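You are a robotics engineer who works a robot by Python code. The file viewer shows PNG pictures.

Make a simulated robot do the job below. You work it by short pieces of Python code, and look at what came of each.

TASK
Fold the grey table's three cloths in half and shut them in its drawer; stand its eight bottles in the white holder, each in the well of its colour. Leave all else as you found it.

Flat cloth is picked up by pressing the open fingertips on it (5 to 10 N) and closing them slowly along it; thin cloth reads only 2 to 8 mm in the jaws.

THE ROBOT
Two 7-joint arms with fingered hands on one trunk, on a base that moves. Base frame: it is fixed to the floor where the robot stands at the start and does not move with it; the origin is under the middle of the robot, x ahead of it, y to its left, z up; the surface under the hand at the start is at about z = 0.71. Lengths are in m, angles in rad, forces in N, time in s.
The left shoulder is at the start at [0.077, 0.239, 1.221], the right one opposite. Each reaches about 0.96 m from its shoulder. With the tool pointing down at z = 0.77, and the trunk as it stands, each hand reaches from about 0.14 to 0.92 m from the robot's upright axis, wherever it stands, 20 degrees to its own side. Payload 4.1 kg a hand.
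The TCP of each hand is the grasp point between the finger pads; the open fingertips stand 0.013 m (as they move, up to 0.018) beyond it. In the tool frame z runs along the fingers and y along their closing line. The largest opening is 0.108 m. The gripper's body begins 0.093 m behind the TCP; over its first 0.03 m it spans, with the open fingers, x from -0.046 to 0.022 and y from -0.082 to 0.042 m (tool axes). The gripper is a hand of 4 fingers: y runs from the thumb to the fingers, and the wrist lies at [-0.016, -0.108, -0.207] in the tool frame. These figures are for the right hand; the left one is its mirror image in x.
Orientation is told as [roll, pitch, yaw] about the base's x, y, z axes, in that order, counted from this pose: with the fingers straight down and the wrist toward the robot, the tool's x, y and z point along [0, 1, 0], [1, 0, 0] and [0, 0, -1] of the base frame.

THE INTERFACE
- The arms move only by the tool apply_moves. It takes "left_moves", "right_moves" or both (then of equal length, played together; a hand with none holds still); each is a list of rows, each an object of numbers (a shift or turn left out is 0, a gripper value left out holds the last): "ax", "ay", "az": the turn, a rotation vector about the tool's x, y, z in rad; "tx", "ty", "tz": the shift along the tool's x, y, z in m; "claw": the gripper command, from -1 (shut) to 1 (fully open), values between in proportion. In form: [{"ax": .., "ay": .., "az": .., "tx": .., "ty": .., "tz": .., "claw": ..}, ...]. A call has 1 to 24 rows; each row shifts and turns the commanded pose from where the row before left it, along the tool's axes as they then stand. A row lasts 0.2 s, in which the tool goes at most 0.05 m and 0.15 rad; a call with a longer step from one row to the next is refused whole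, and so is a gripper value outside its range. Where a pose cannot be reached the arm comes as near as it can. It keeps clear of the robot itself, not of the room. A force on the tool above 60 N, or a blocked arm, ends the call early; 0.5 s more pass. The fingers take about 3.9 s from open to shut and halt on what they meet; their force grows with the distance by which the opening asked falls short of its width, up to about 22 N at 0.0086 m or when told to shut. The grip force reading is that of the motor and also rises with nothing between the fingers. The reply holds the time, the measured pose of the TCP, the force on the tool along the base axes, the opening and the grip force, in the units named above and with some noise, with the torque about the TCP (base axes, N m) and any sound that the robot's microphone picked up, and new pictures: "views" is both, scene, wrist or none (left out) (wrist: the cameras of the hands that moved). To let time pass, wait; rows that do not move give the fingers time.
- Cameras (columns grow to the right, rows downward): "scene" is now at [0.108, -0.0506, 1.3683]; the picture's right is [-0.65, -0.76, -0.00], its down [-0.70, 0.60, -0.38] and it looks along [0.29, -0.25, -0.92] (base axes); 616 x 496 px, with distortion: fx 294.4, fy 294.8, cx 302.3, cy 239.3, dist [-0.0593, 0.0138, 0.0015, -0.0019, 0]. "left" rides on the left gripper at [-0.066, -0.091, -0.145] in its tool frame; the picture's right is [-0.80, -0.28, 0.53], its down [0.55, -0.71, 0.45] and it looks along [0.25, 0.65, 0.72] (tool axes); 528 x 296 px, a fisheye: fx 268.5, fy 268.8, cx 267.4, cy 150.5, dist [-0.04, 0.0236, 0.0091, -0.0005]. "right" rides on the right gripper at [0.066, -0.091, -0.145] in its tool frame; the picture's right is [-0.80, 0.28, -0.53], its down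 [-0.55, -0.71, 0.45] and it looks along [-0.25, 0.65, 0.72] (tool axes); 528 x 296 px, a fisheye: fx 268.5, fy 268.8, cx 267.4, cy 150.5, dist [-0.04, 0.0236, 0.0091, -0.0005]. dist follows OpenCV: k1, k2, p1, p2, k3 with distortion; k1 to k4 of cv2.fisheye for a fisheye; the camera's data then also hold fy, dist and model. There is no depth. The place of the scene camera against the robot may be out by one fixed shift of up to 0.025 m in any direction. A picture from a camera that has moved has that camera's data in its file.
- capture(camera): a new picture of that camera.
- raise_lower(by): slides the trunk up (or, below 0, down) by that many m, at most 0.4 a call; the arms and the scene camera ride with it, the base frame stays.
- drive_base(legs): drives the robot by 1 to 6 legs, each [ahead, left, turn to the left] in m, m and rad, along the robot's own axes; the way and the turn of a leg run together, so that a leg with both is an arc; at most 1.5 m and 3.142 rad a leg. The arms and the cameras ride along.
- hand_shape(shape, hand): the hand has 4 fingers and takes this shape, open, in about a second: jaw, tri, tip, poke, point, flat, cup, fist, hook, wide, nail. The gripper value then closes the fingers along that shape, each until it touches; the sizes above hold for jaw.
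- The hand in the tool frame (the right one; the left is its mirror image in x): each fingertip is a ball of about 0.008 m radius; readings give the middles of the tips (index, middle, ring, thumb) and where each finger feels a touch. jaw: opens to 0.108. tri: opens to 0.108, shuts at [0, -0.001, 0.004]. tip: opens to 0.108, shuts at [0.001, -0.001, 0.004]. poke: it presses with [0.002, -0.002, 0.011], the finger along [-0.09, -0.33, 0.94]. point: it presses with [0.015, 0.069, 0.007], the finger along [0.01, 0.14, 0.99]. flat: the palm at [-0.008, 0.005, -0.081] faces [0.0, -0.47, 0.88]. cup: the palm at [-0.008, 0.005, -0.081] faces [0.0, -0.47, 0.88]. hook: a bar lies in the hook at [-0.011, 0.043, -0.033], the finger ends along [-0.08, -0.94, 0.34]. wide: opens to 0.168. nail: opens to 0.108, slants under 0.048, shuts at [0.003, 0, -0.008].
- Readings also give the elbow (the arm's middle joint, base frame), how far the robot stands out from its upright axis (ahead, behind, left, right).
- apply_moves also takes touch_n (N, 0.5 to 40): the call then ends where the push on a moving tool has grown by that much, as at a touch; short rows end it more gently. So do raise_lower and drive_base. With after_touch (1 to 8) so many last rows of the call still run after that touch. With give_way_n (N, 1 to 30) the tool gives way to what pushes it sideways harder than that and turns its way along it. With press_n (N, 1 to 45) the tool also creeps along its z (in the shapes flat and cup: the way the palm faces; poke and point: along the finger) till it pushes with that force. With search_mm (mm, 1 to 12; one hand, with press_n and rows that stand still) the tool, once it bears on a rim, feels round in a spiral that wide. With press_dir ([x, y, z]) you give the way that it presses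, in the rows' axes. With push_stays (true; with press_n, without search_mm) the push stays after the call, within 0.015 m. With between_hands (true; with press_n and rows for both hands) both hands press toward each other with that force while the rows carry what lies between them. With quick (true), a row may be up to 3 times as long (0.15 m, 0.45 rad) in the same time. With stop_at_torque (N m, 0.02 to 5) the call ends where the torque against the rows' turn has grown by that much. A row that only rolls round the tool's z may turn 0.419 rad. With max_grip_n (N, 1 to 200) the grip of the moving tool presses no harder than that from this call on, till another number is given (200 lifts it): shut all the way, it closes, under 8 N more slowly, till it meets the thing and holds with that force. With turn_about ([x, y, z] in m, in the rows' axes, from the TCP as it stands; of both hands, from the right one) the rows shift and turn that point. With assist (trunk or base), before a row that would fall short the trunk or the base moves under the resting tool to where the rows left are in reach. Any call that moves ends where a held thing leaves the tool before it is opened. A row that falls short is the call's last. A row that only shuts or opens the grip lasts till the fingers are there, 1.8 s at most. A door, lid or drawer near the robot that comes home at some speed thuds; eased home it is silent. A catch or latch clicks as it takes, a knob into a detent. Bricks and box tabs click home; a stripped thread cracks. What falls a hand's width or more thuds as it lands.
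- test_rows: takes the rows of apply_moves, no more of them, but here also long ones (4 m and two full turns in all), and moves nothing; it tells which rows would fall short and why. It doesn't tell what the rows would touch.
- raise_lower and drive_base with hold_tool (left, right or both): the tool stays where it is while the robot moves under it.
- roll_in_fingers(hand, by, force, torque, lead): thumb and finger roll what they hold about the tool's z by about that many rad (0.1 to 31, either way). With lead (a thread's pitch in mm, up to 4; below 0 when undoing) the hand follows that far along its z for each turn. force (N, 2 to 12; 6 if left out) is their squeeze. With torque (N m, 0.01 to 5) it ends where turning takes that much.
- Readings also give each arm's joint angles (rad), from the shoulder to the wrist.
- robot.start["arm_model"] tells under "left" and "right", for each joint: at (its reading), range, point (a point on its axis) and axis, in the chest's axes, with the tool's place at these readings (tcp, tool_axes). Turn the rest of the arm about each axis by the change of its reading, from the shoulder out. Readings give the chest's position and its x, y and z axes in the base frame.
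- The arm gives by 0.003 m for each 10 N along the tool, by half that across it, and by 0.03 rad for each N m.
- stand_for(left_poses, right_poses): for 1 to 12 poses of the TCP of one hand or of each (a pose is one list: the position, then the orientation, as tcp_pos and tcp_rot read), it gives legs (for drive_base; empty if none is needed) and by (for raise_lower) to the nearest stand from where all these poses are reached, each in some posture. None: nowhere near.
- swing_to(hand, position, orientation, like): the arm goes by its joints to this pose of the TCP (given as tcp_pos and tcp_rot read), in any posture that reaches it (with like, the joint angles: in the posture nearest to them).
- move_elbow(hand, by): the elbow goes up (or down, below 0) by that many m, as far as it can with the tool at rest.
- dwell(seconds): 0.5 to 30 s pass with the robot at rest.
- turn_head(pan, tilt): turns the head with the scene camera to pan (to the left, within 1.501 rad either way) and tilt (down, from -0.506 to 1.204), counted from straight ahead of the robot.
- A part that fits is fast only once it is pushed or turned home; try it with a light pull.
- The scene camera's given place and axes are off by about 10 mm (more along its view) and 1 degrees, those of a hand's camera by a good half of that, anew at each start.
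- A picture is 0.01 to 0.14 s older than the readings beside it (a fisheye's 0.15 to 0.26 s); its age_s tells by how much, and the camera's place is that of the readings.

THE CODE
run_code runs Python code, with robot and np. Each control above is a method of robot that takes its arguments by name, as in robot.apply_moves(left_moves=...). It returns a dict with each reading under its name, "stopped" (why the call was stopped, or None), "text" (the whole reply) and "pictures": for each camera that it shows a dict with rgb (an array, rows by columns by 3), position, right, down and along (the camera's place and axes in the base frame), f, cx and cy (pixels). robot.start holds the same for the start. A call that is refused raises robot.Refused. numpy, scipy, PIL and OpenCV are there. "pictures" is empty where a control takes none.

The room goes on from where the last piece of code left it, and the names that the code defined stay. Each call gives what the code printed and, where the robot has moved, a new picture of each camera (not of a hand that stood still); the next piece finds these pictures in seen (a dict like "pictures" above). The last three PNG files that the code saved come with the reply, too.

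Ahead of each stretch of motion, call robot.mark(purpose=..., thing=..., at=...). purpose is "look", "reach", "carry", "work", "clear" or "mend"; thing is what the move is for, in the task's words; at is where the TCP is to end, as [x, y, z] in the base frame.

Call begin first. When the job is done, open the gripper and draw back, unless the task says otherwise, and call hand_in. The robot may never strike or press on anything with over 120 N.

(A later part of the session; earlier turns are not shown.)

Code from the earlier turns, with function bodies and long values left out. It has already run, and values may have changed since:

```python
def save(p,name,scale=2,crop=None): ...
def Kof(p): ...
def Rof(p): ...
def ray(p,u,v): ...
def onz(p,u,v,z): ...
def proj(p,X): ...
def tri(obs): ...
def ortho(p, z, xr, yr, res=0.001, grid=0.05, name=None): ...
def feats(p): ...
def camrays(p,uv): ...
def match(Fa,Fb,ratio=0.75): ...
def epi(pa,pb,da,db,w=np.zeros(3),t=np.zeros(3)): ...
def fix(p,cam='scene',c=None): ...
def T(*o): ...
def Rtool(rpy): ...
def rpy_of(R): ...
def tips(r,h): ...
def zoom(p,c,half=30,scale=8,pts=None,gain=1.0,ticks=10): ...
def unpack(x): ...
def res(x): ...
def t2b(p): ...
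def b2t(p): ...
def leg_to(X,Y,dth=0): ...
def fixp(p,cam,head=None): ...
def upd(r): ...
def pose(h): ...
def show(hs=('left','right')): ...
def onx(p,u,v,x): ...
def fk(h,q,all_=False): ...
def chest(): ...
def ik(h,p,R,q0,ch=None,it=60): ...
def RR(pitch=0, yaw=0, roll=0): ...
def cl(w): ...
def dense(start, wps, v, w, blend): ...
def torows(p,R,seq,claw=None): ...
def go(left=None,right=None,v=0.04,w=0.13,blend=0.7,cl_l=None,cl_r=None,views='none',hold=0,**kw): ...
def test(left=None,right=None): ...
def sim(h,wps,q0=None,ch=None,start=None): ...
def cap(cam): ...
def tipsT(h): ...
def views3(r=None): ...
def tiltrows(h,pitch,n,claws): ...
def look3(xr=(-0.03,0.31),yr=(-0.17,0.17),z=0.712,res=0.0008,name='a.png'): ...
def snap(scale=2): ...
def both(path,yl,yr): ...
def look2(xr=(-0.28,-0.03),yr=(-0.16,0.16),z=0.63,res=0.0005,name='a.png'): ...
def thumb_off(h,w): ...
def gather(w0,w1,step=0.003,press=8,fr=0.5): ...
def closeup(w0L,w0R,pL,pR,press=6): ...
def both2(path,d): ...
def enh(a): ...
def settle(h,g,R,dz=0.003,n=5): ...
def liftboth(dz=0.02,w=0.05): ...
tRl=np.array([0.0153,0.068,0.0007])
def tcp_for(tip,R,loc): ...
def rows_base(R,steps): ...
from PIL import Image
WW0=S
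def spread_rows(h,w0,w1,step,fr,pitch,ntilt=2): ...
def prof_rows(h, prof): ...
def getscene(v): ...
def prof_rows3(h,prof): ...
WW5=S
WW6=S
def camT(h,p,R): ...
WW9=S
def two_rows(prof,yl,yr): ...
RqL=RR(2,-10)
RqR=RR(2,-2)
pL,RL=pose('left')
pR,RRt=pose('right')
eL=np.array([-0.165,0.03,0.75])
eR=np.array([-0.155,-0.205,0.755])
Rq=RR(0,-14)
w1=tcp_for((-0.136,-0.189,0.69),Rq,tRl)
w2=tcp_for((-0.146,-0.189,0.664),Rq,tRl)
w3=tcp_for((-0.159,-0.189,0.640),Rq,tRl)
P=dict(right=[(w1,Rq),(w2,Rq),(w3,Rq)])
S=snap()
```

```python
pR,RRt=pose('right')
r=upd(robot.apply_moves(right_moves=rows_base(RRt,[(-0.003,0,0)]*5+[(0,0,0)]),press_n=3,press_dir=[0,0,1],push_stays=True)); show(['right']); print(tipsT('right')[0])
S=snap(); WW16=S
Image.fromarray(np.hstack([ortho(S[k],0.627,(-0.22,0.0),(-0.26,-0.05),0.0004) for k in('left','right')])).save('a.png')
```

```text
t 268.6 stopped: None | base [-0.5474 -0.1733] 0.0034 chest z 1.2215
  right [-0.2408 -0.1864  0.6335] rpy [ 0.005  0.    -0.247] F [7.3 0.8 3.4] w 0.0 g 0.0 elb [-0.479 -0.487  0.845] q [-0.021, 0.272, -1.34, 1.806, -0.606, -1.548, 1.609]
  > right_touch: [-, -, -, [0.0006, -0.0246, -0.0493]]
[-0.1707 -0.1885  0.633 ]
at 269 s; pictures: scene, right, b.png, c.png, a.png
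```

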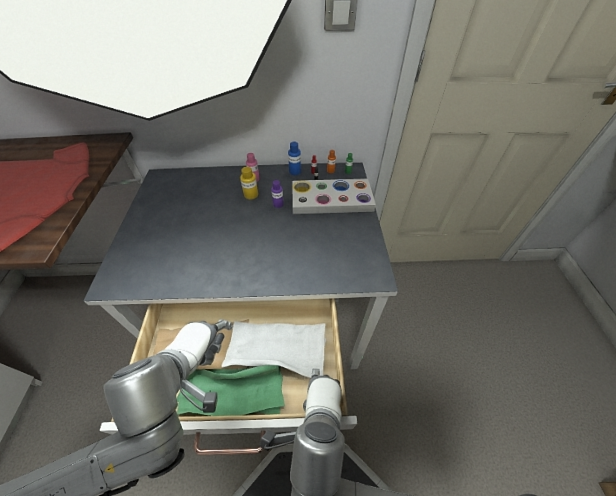

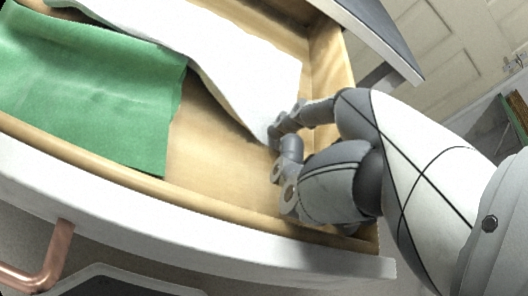

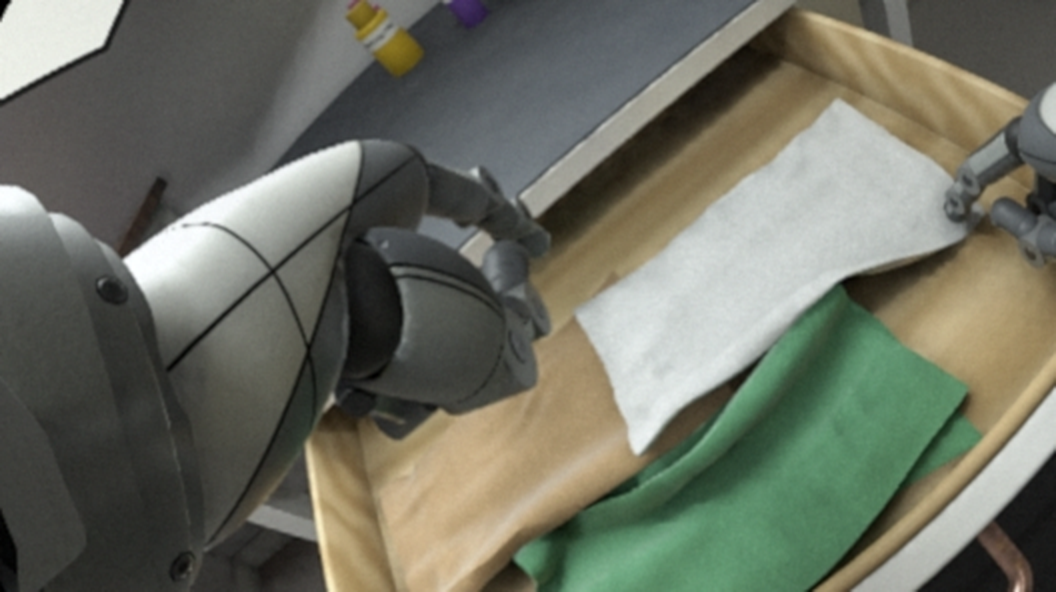

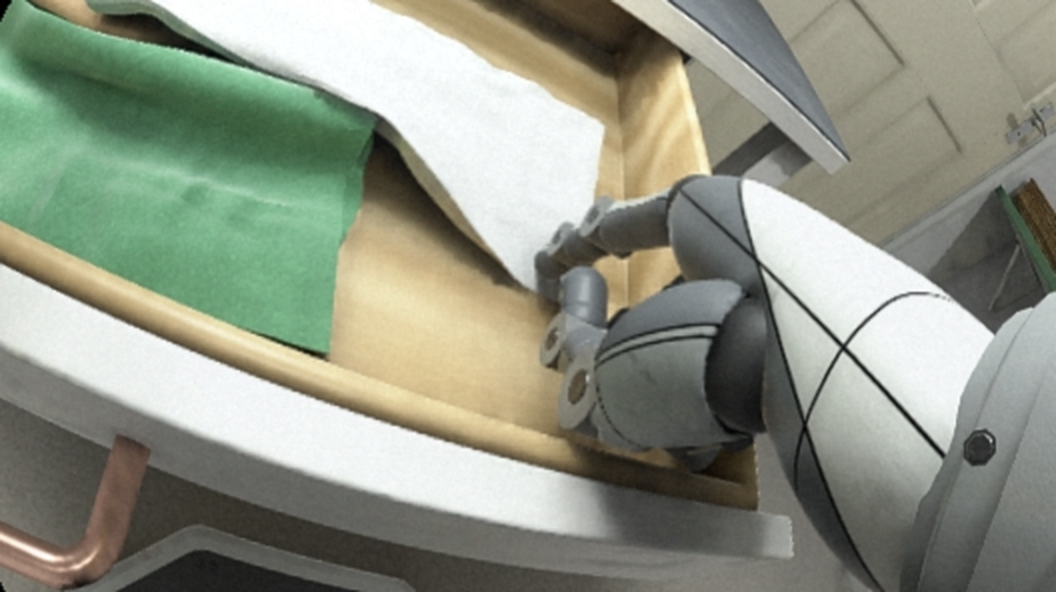

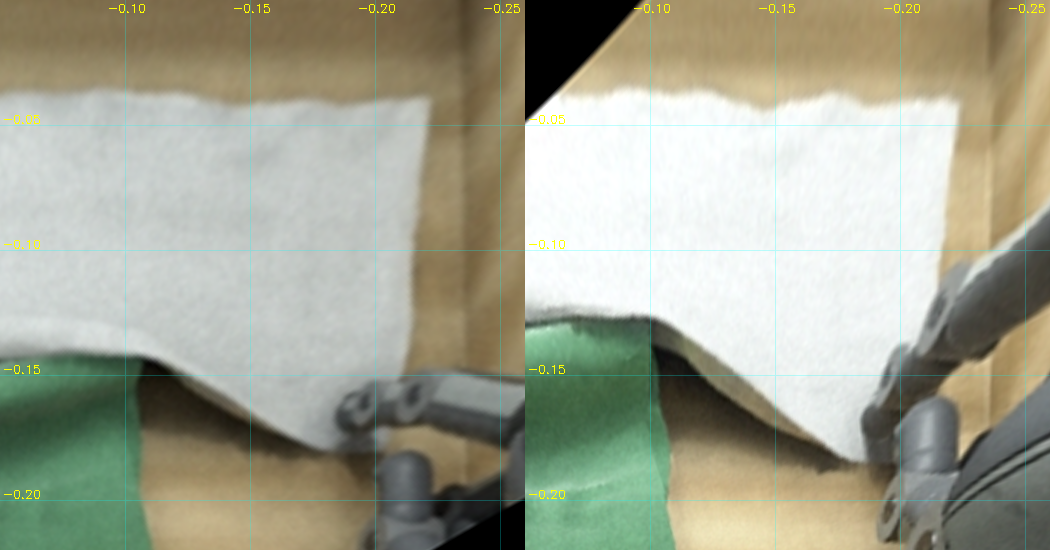

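```python
pR,RRt=pose('right')
eR=np.array([-0.20,-0.225,0.76])
robot.mark(purpose='clear',thing='white cloth',at=list(t2b(eR)))
r=go(right=[(pR+[0.003,0,0.008],Rq),(pR+[0.006,0,0.04],Rq),(eR,RR(4,-4))],v=[0.004,0.014,0.03]); show(['right'])
S=snap(); WW17=S
Image.fromarray(np.hstack([ortho(S[k],0.627,(-0.28,0.02),(-0.26,0.08),0.0006) for k in('left','right')])).save('a.png')
```

```text
t 271.1 stopped: None | base [-0.5474 -0.1733] 0.0034 chest z 1.2216
  right [-0.2022 -0.2252  0.7585] rpy [-0.005 -0.073 -0.071] F [-0.1  0.3 -0.3] w 0.0 g 0.0 elb [-0.439 -0.532  0.858] q [0.075, 0.394, -1.299, 2.208, -0.543, -1.702, 1.306]
at 271 s; pictures: scene, right, b.png, c.png, a.png
```

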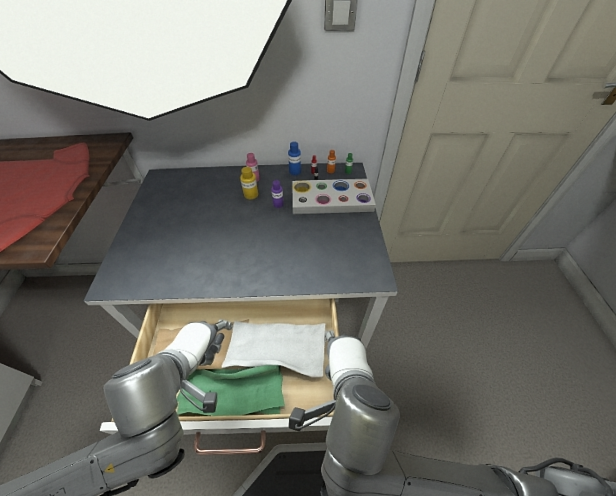

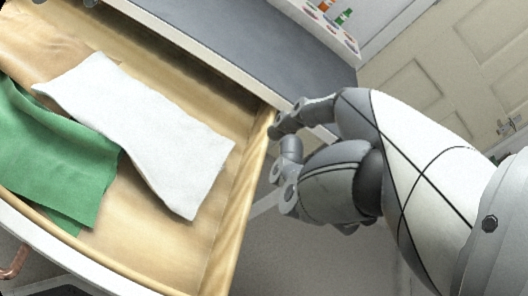

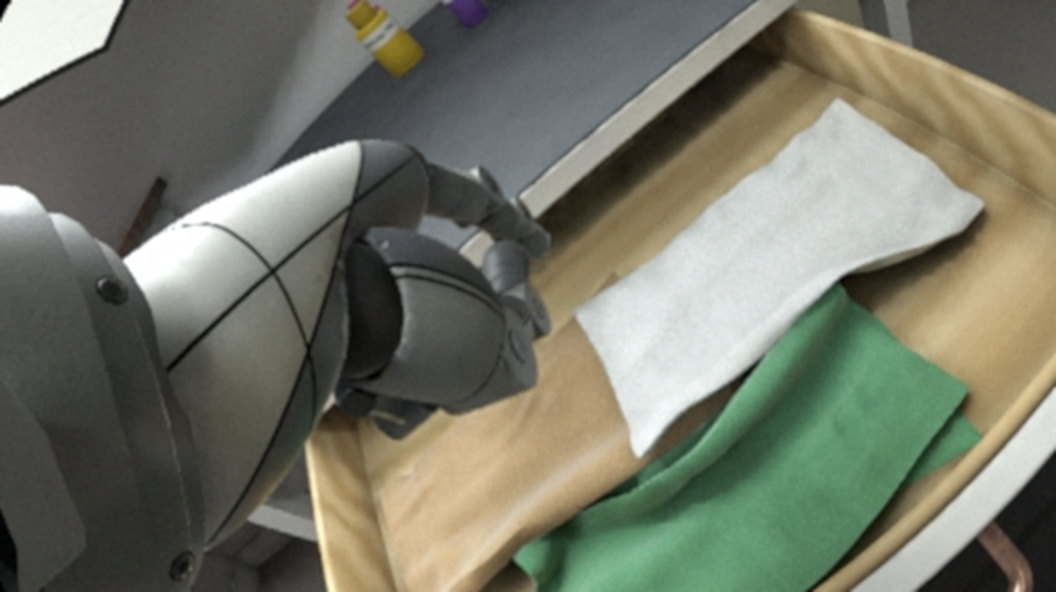

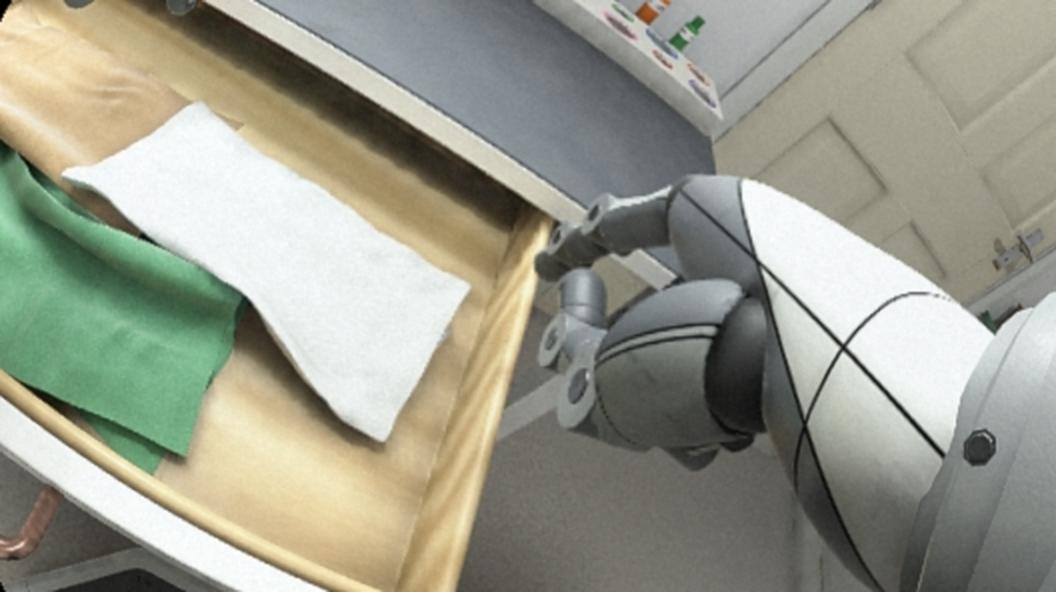

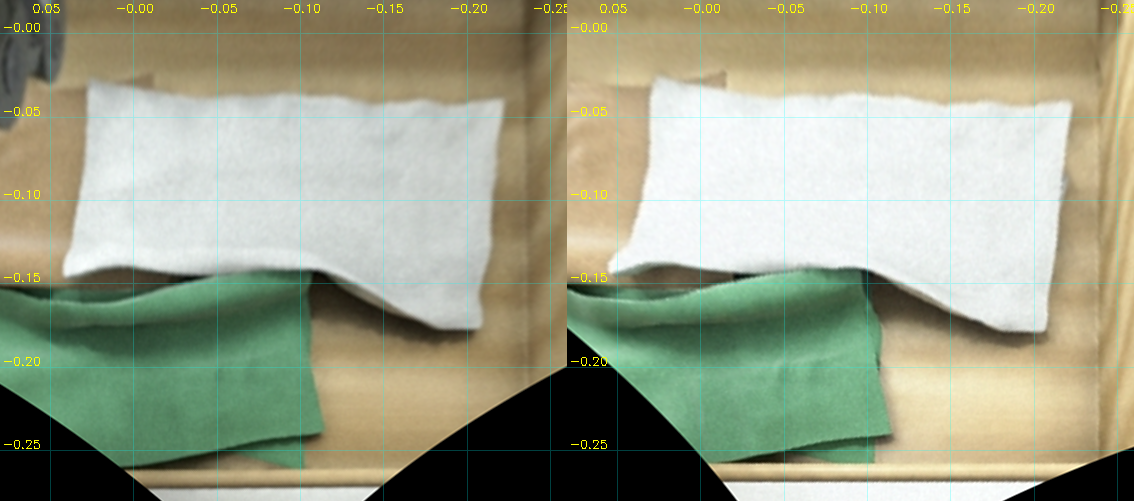

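```python
Image.fromarray(enh(zoom(S['right'],(215,180),(40,50),10))).save('a.png')
print(onz(S['right'],235.5,143.5,0.626))
Image.fromarray(enh(ortho(S['right'],0.625,(-0.20,-0.02),(-0.25,-0.15),0.0002,0.01))).save('b.png')
```

```text
[-0.0416 -0.224   0.626 ]
at 271 s; pictures: a.png, b.png
```

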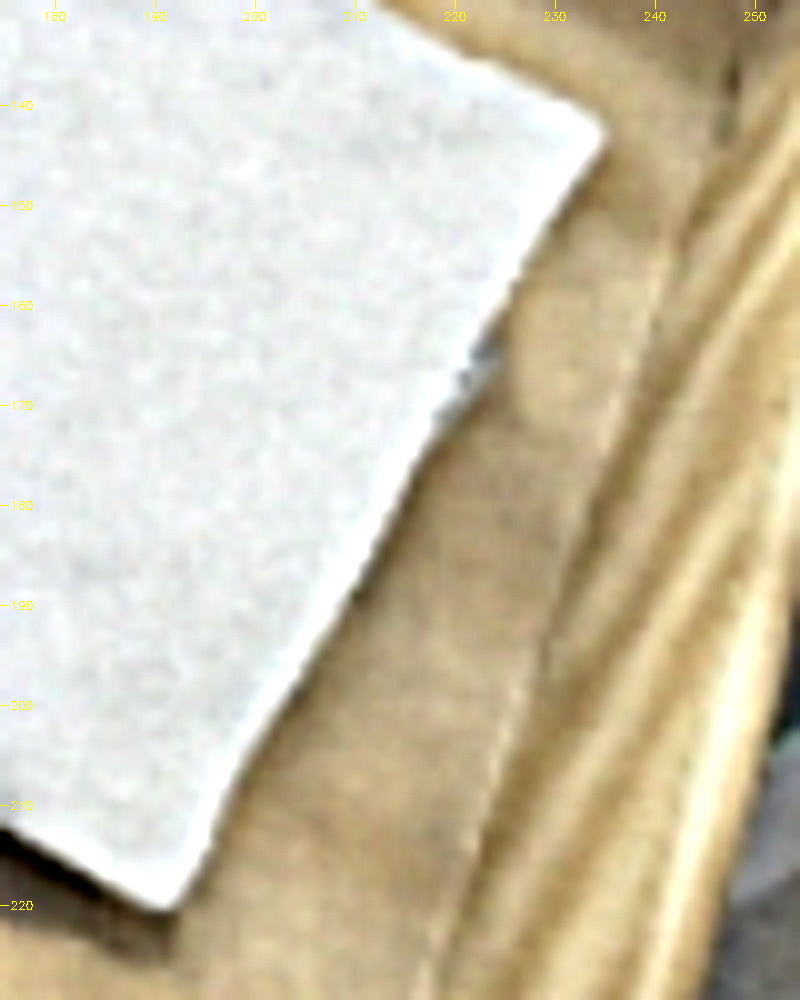

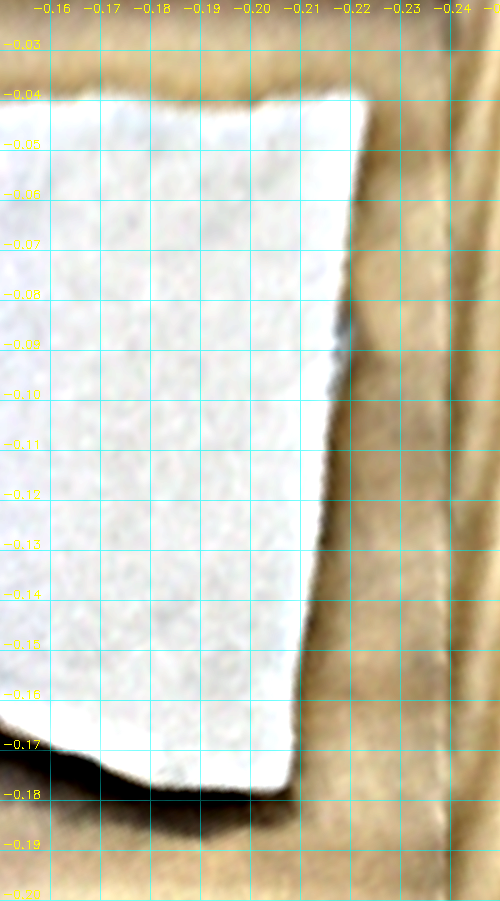

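```python
Rq=RR(0,-19)
w1=tcp_for((-0.056,-0.194,0.685),Rq,tRl); w2=tcp_for((-0.0445,-0.194,0.637),Rq,tRl)
P=dict(right=[(w1,Rq),(w2,Rq)]); test(**P)
robot.mark(purpose='work',thing='white cloth',at=list(t2b(w2+[-0.034,0,-0.006])))
r=go(**P,v=[0.025,0.012],w=0.08); show(['right']); print(tipsT('right')[0])
pR,RRt=pose('right'); e=np.array([-0.0445,-0.194,0])-tipsT('right')[0]*[1,1,0]
st=[(e[0],e[1],-0.002),(0,0,-0.002),(0,0,0),(0,0,0)]+[(-0.0042,0,0)]*8
r=upd(robot.apply_moves(right_moves=rows_base(RRt,st),press_n=4,press_dir=[0,0,1])); show(['right']); print(tipsT('right')[0])
S=snap(); WW18=S
Image.fromarray(np.hstack([ortho(S[k],0.627,(-0.24,0.02),(-0.26,0.08),0.0006) for k in('left','right')])).save('a.png')
```

```text
every row is in reach
right fingertips at the last pose, as now bent (base frame): [[0.113, -0.366, 0.638], [0.037, -0.344, 0.699], [0.026, -0.355, 0.706], [0.084, -0.35, 0.667]]
t 273.5 stopped: None | base [-0.5474 -0.1733] 0.0034 chest z 1.2211
  right [-0.1139 -0.1852  0.638 ] rpy [ 0.002 -0.002 -0.335] F [-0.7 -0.1  0.9] w 0.0 g 0.1 elb [-0.4   -0.451  0.847] q [0.164, 0.18, -1.154, 1.646, -0.431, -1.518, 1.555]
[-0.0458 -0.1934  0.6381]
t 276.4 stopped: None | base [-0.5474 -0.1733] 0.0034 chest z 1.2212
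  right [-0.1462 -0.1867  0.6298] rpy [ 0.005 -0.012 -0.333] F [ 1.9 -0.7  3. ] w 0.0 g 0.0 elb [-0.426 -0.457  0.843] q [0.099, 0.192, -1.189, 1.667, -0.499, -1.513, 1.585]
[-0.0752 -0.1954  0.631 ]
at 276 s; pictures: scene, right, b.png, c.png, a.png
```

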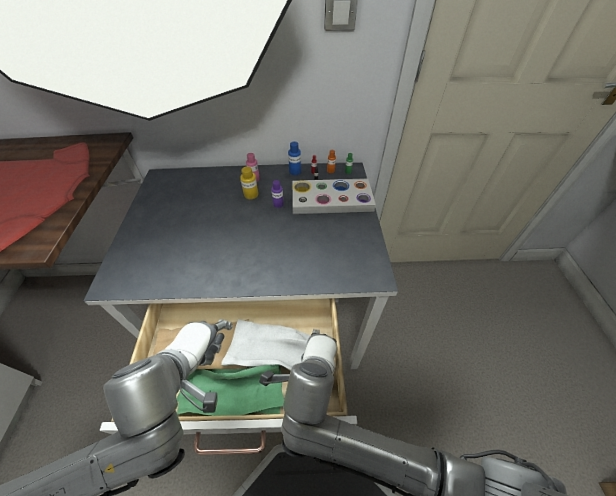

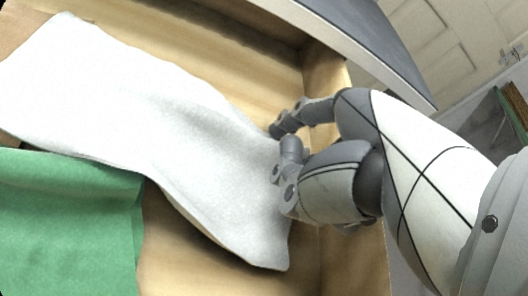

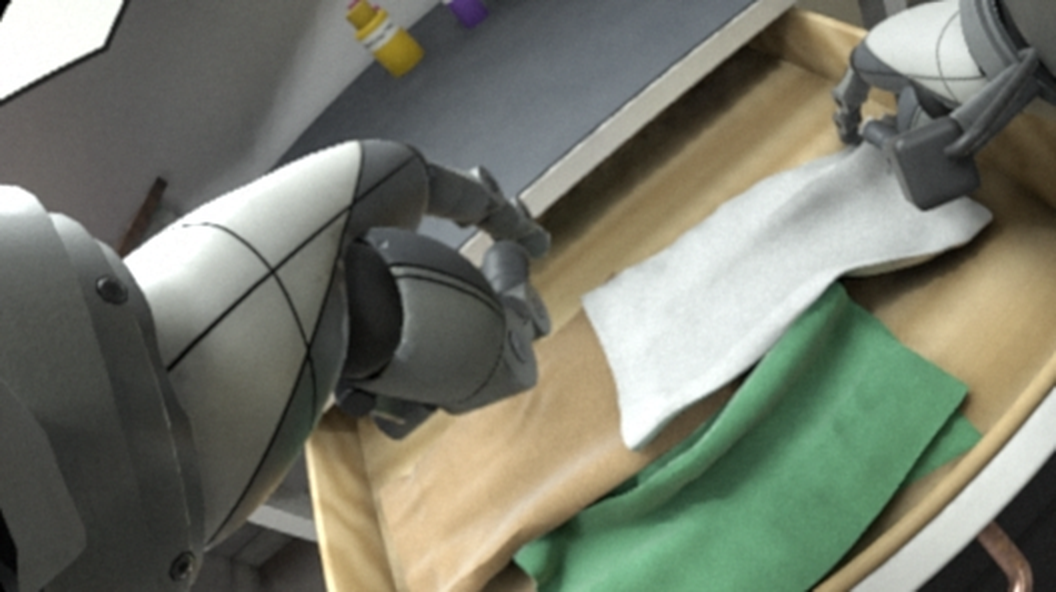

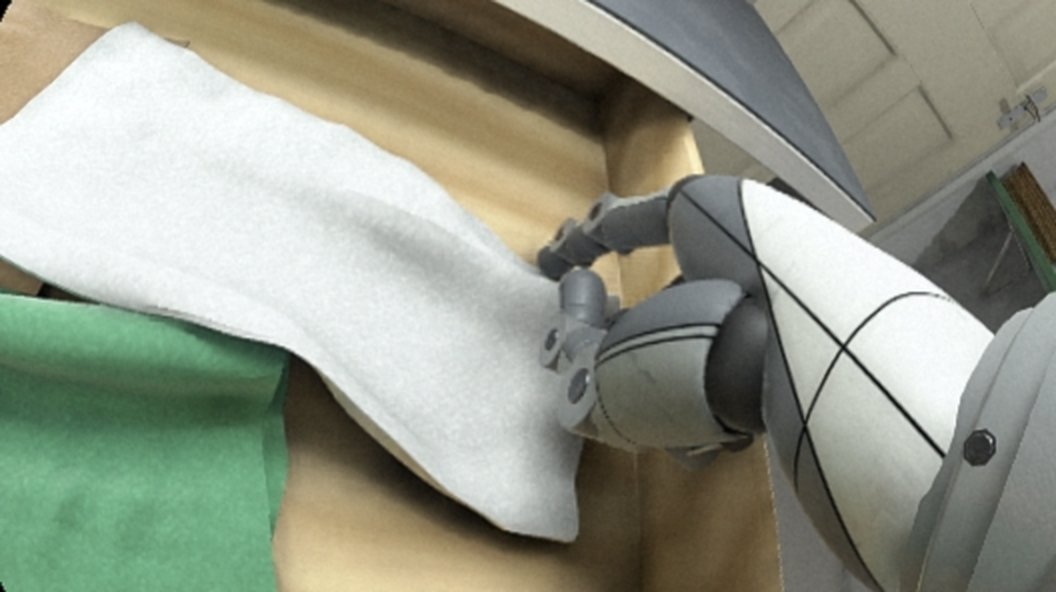

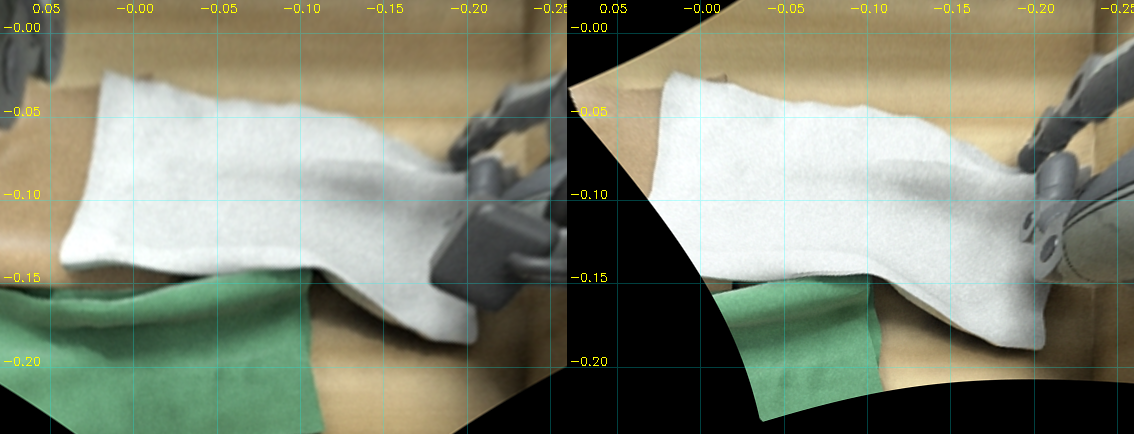

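```python
pR,RRt=pose('right')
eR=np.array([-0.19,-0.235,0.765])
robot.mark(purpose='clear',thing='white cloth',at=list(t2b(eR)))
r=go(right=[(pR+[0.0,0,0.008],Rq),(pR+[-0.002,0,0.035],Rq),(eR,RR(4,-4))],v=[0.003,0.014,0.03]); show(['right'])
S=snap(); WW19=S
Image.fromarray(np.hstack([ortho(S[k],0.627,(-0.28,0.02),(-0.26,0.08),0.0006) for k in('left','right')])).save('a.png')
Image.fromarray(enh(ortho(S['right'],0.625,(-0.20,-0.02),(-0.25,-0.15),0.0002,0.01))).save('b.png')
```

```text
t 279.0 stopped: None | base [-0.5474 -0.1733] 0.0034 chest z 1.2211
  right [-0.1884 -0.236   0.7637] rpy [-0.    -0.058 -0.068] F [ 0.6 -0.6  0.1] w 0.0 g 0.1 elb [-0.436 -0.538  0.86 ] q [0.079, 0.41, -1.241, 2.232, -0.49, -1.688, 1.267]
at 279 s; pictures: scene, right, c.png, a.png, b.png
```

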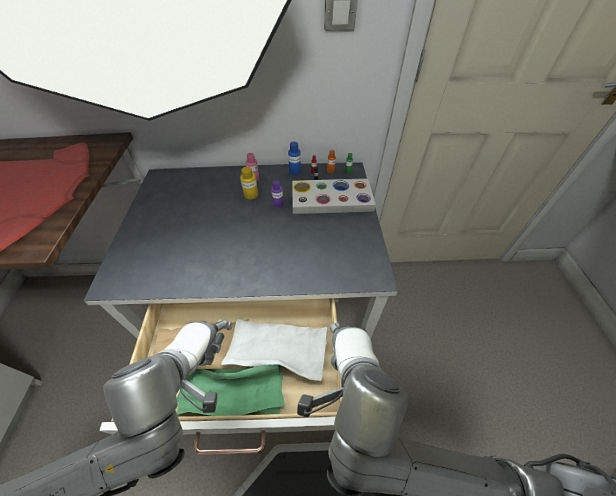

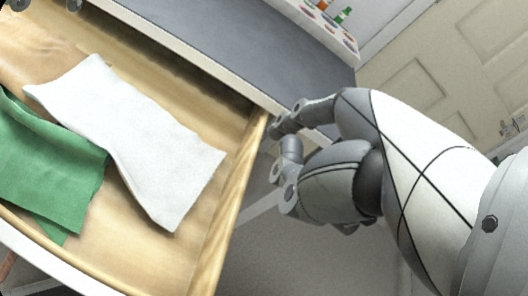

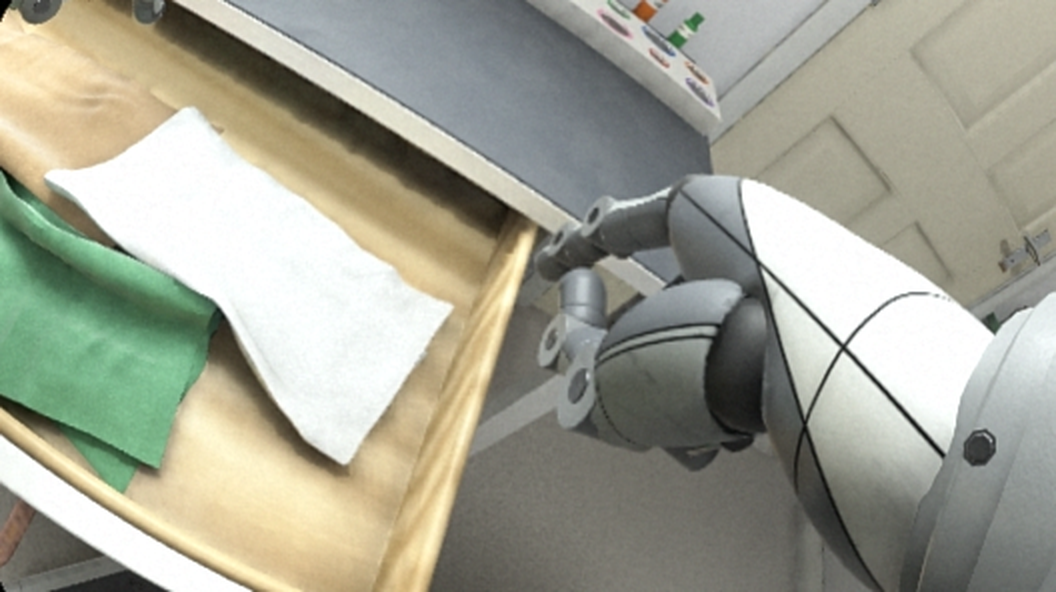

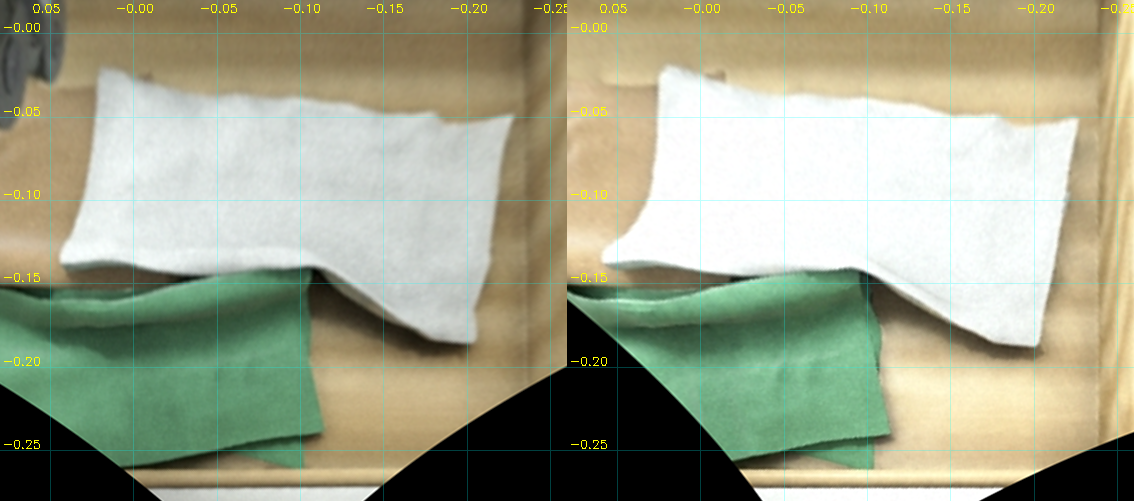

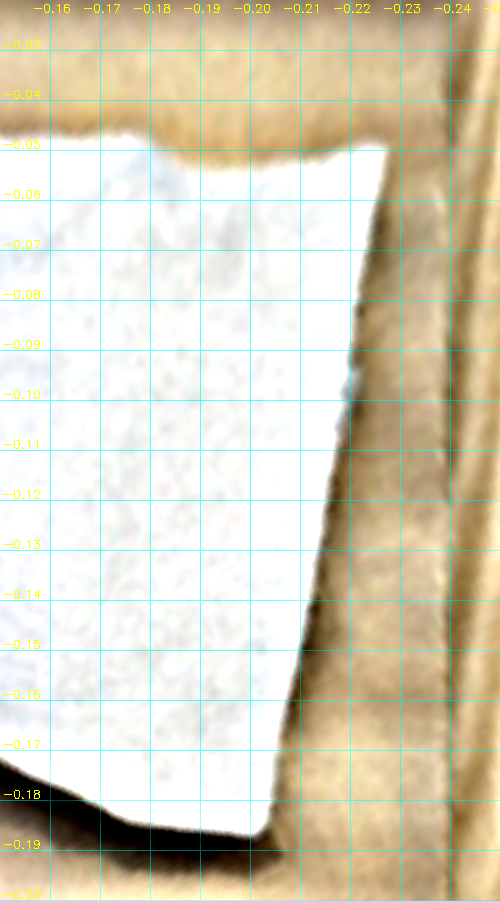

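```python
Image.fromarray(np.hstack([enh(zoom(S['left'],(320,190),(45,55),7)),enh(zoom(S['right'],(65,90),(55,55),7))])).save('c.png')
Image.fromarray(enh(zoom(S['scene'],(275,352),(62,42),9))).save('b.png')
print(tri([(S['left'],632/2,450/2),(S['right'],43/2,178/2)]))
print(tri([(S['left'],632/2,450/2),(S['right'],43/2,178/2),(S['scene'],221.5,362.5)]))
print(tri([(S['left'],836/2,280/2),(S['right'],220/2,310/2),(S['scene'],280,366)]))
for k in('left','right'): print(np.round(S[k]['position'],3))
```

```text
(array([-0.1522,  0.0374,  0.6521]), [array([-0.2, -0.3]), array([-0.2,  0.3])])
(array([-0.1491,  0.0369,  0.6504]), [array([-0.6, -2.4]), array([ 2.1, -0.2]), array([-1.3,  1.9])])
(array([-0.1513, -0.1034,  0.6413]), [array([2.4, 0.3]), array([1. , 1.2]), array([-1.4, -1.1])])
[-0.276 -0.014  0.893]
[-0.283 -0.163  0.907]
at 279 s; pictures: c.png, b.png
```

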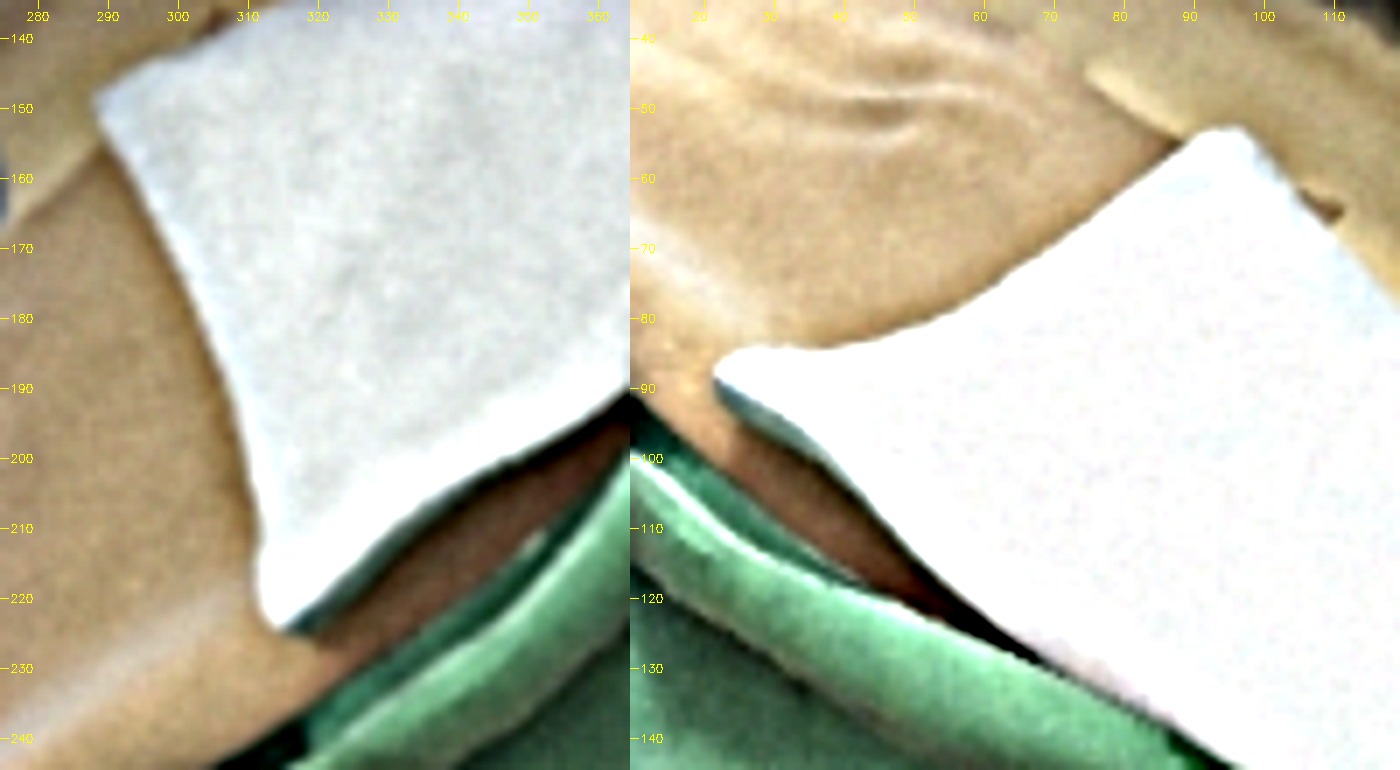

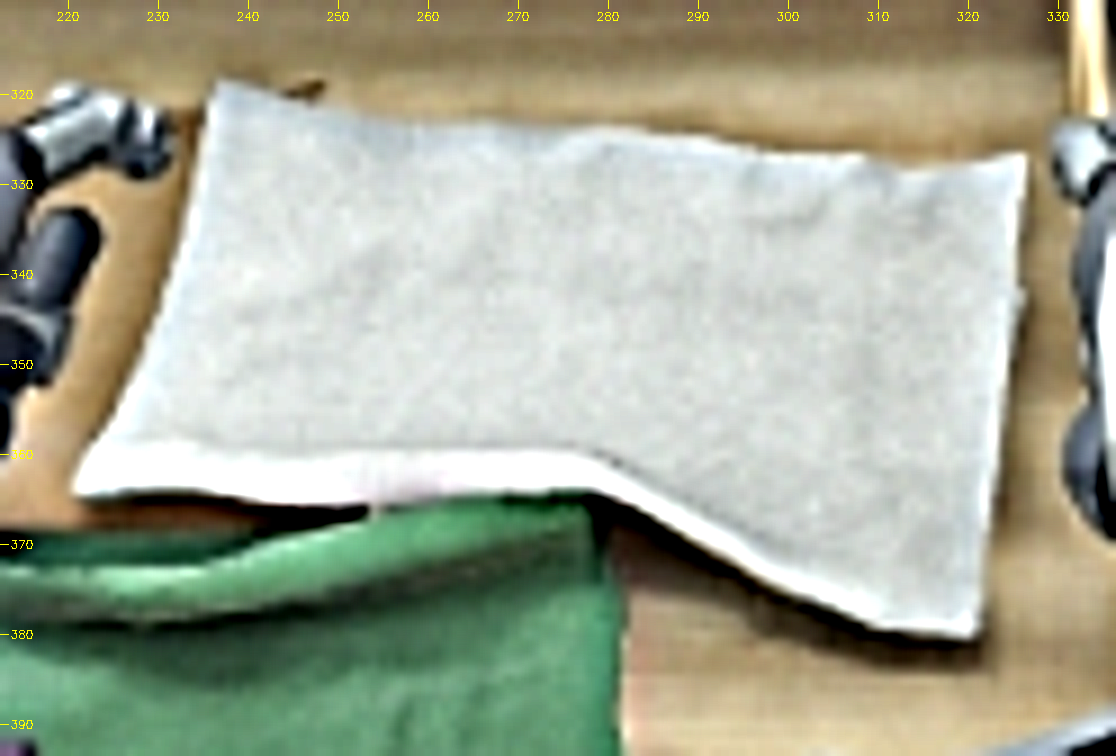

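```python
views=[('WW0 L',WW0['left']),('WW0 R',WW0['right']),('WW5 L',WW5['left']),('WW6 R',WW6['right']),('WW6 L',WW6['left']),('scene',S['scene'])]
ims=[ortho(p,0.74,(0.27,0.45),(-0.43,-0.12),0.0005,0.02) for n,p in views]
Image.fromarray(np.vstack([np.hstack(ims[0:2]),np.hstack(ims[2:4]),np.hstack(ims[4:6])])).save('a.png')
```

```text
at 279 s; pictures: a.png
```

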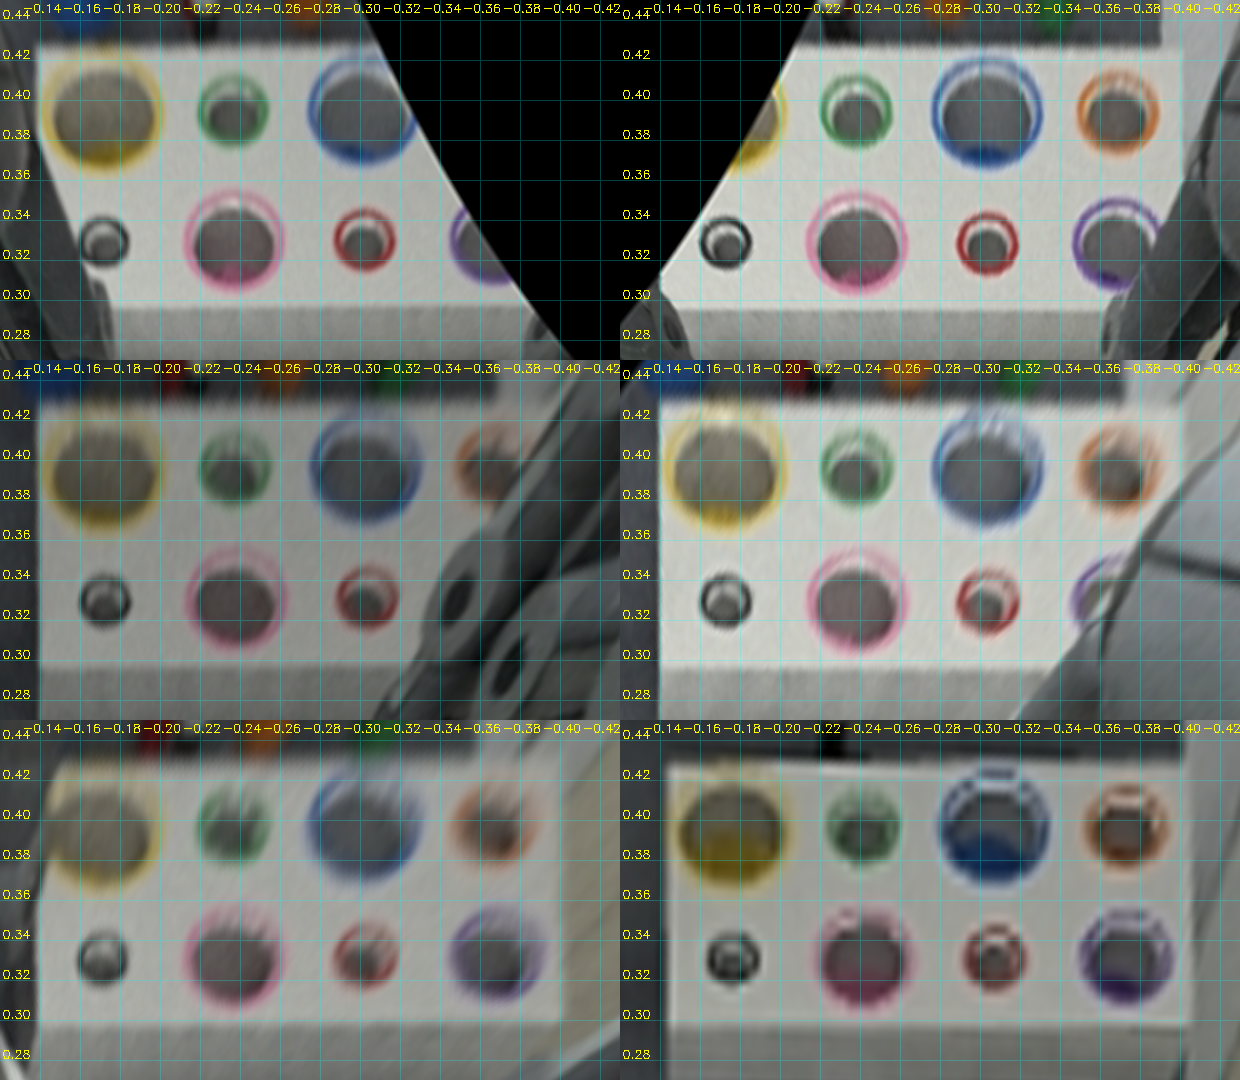

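```python
Image.fromarray(zoom(WW5['right'],(205,70),(105,62),6,gain=1.15)).save('a.png')
Image.fromarray(zoom(WW9['left'],(345,78),(100,78),6,gain=1.5)).save('b.png')
Image.fromarray(zoom(WW19['scene'],(308,175),(75,42),9,gain=1.2)).save('c.png')
```

```text
at 279 s; pictures: a.png, b.png, c.png
```

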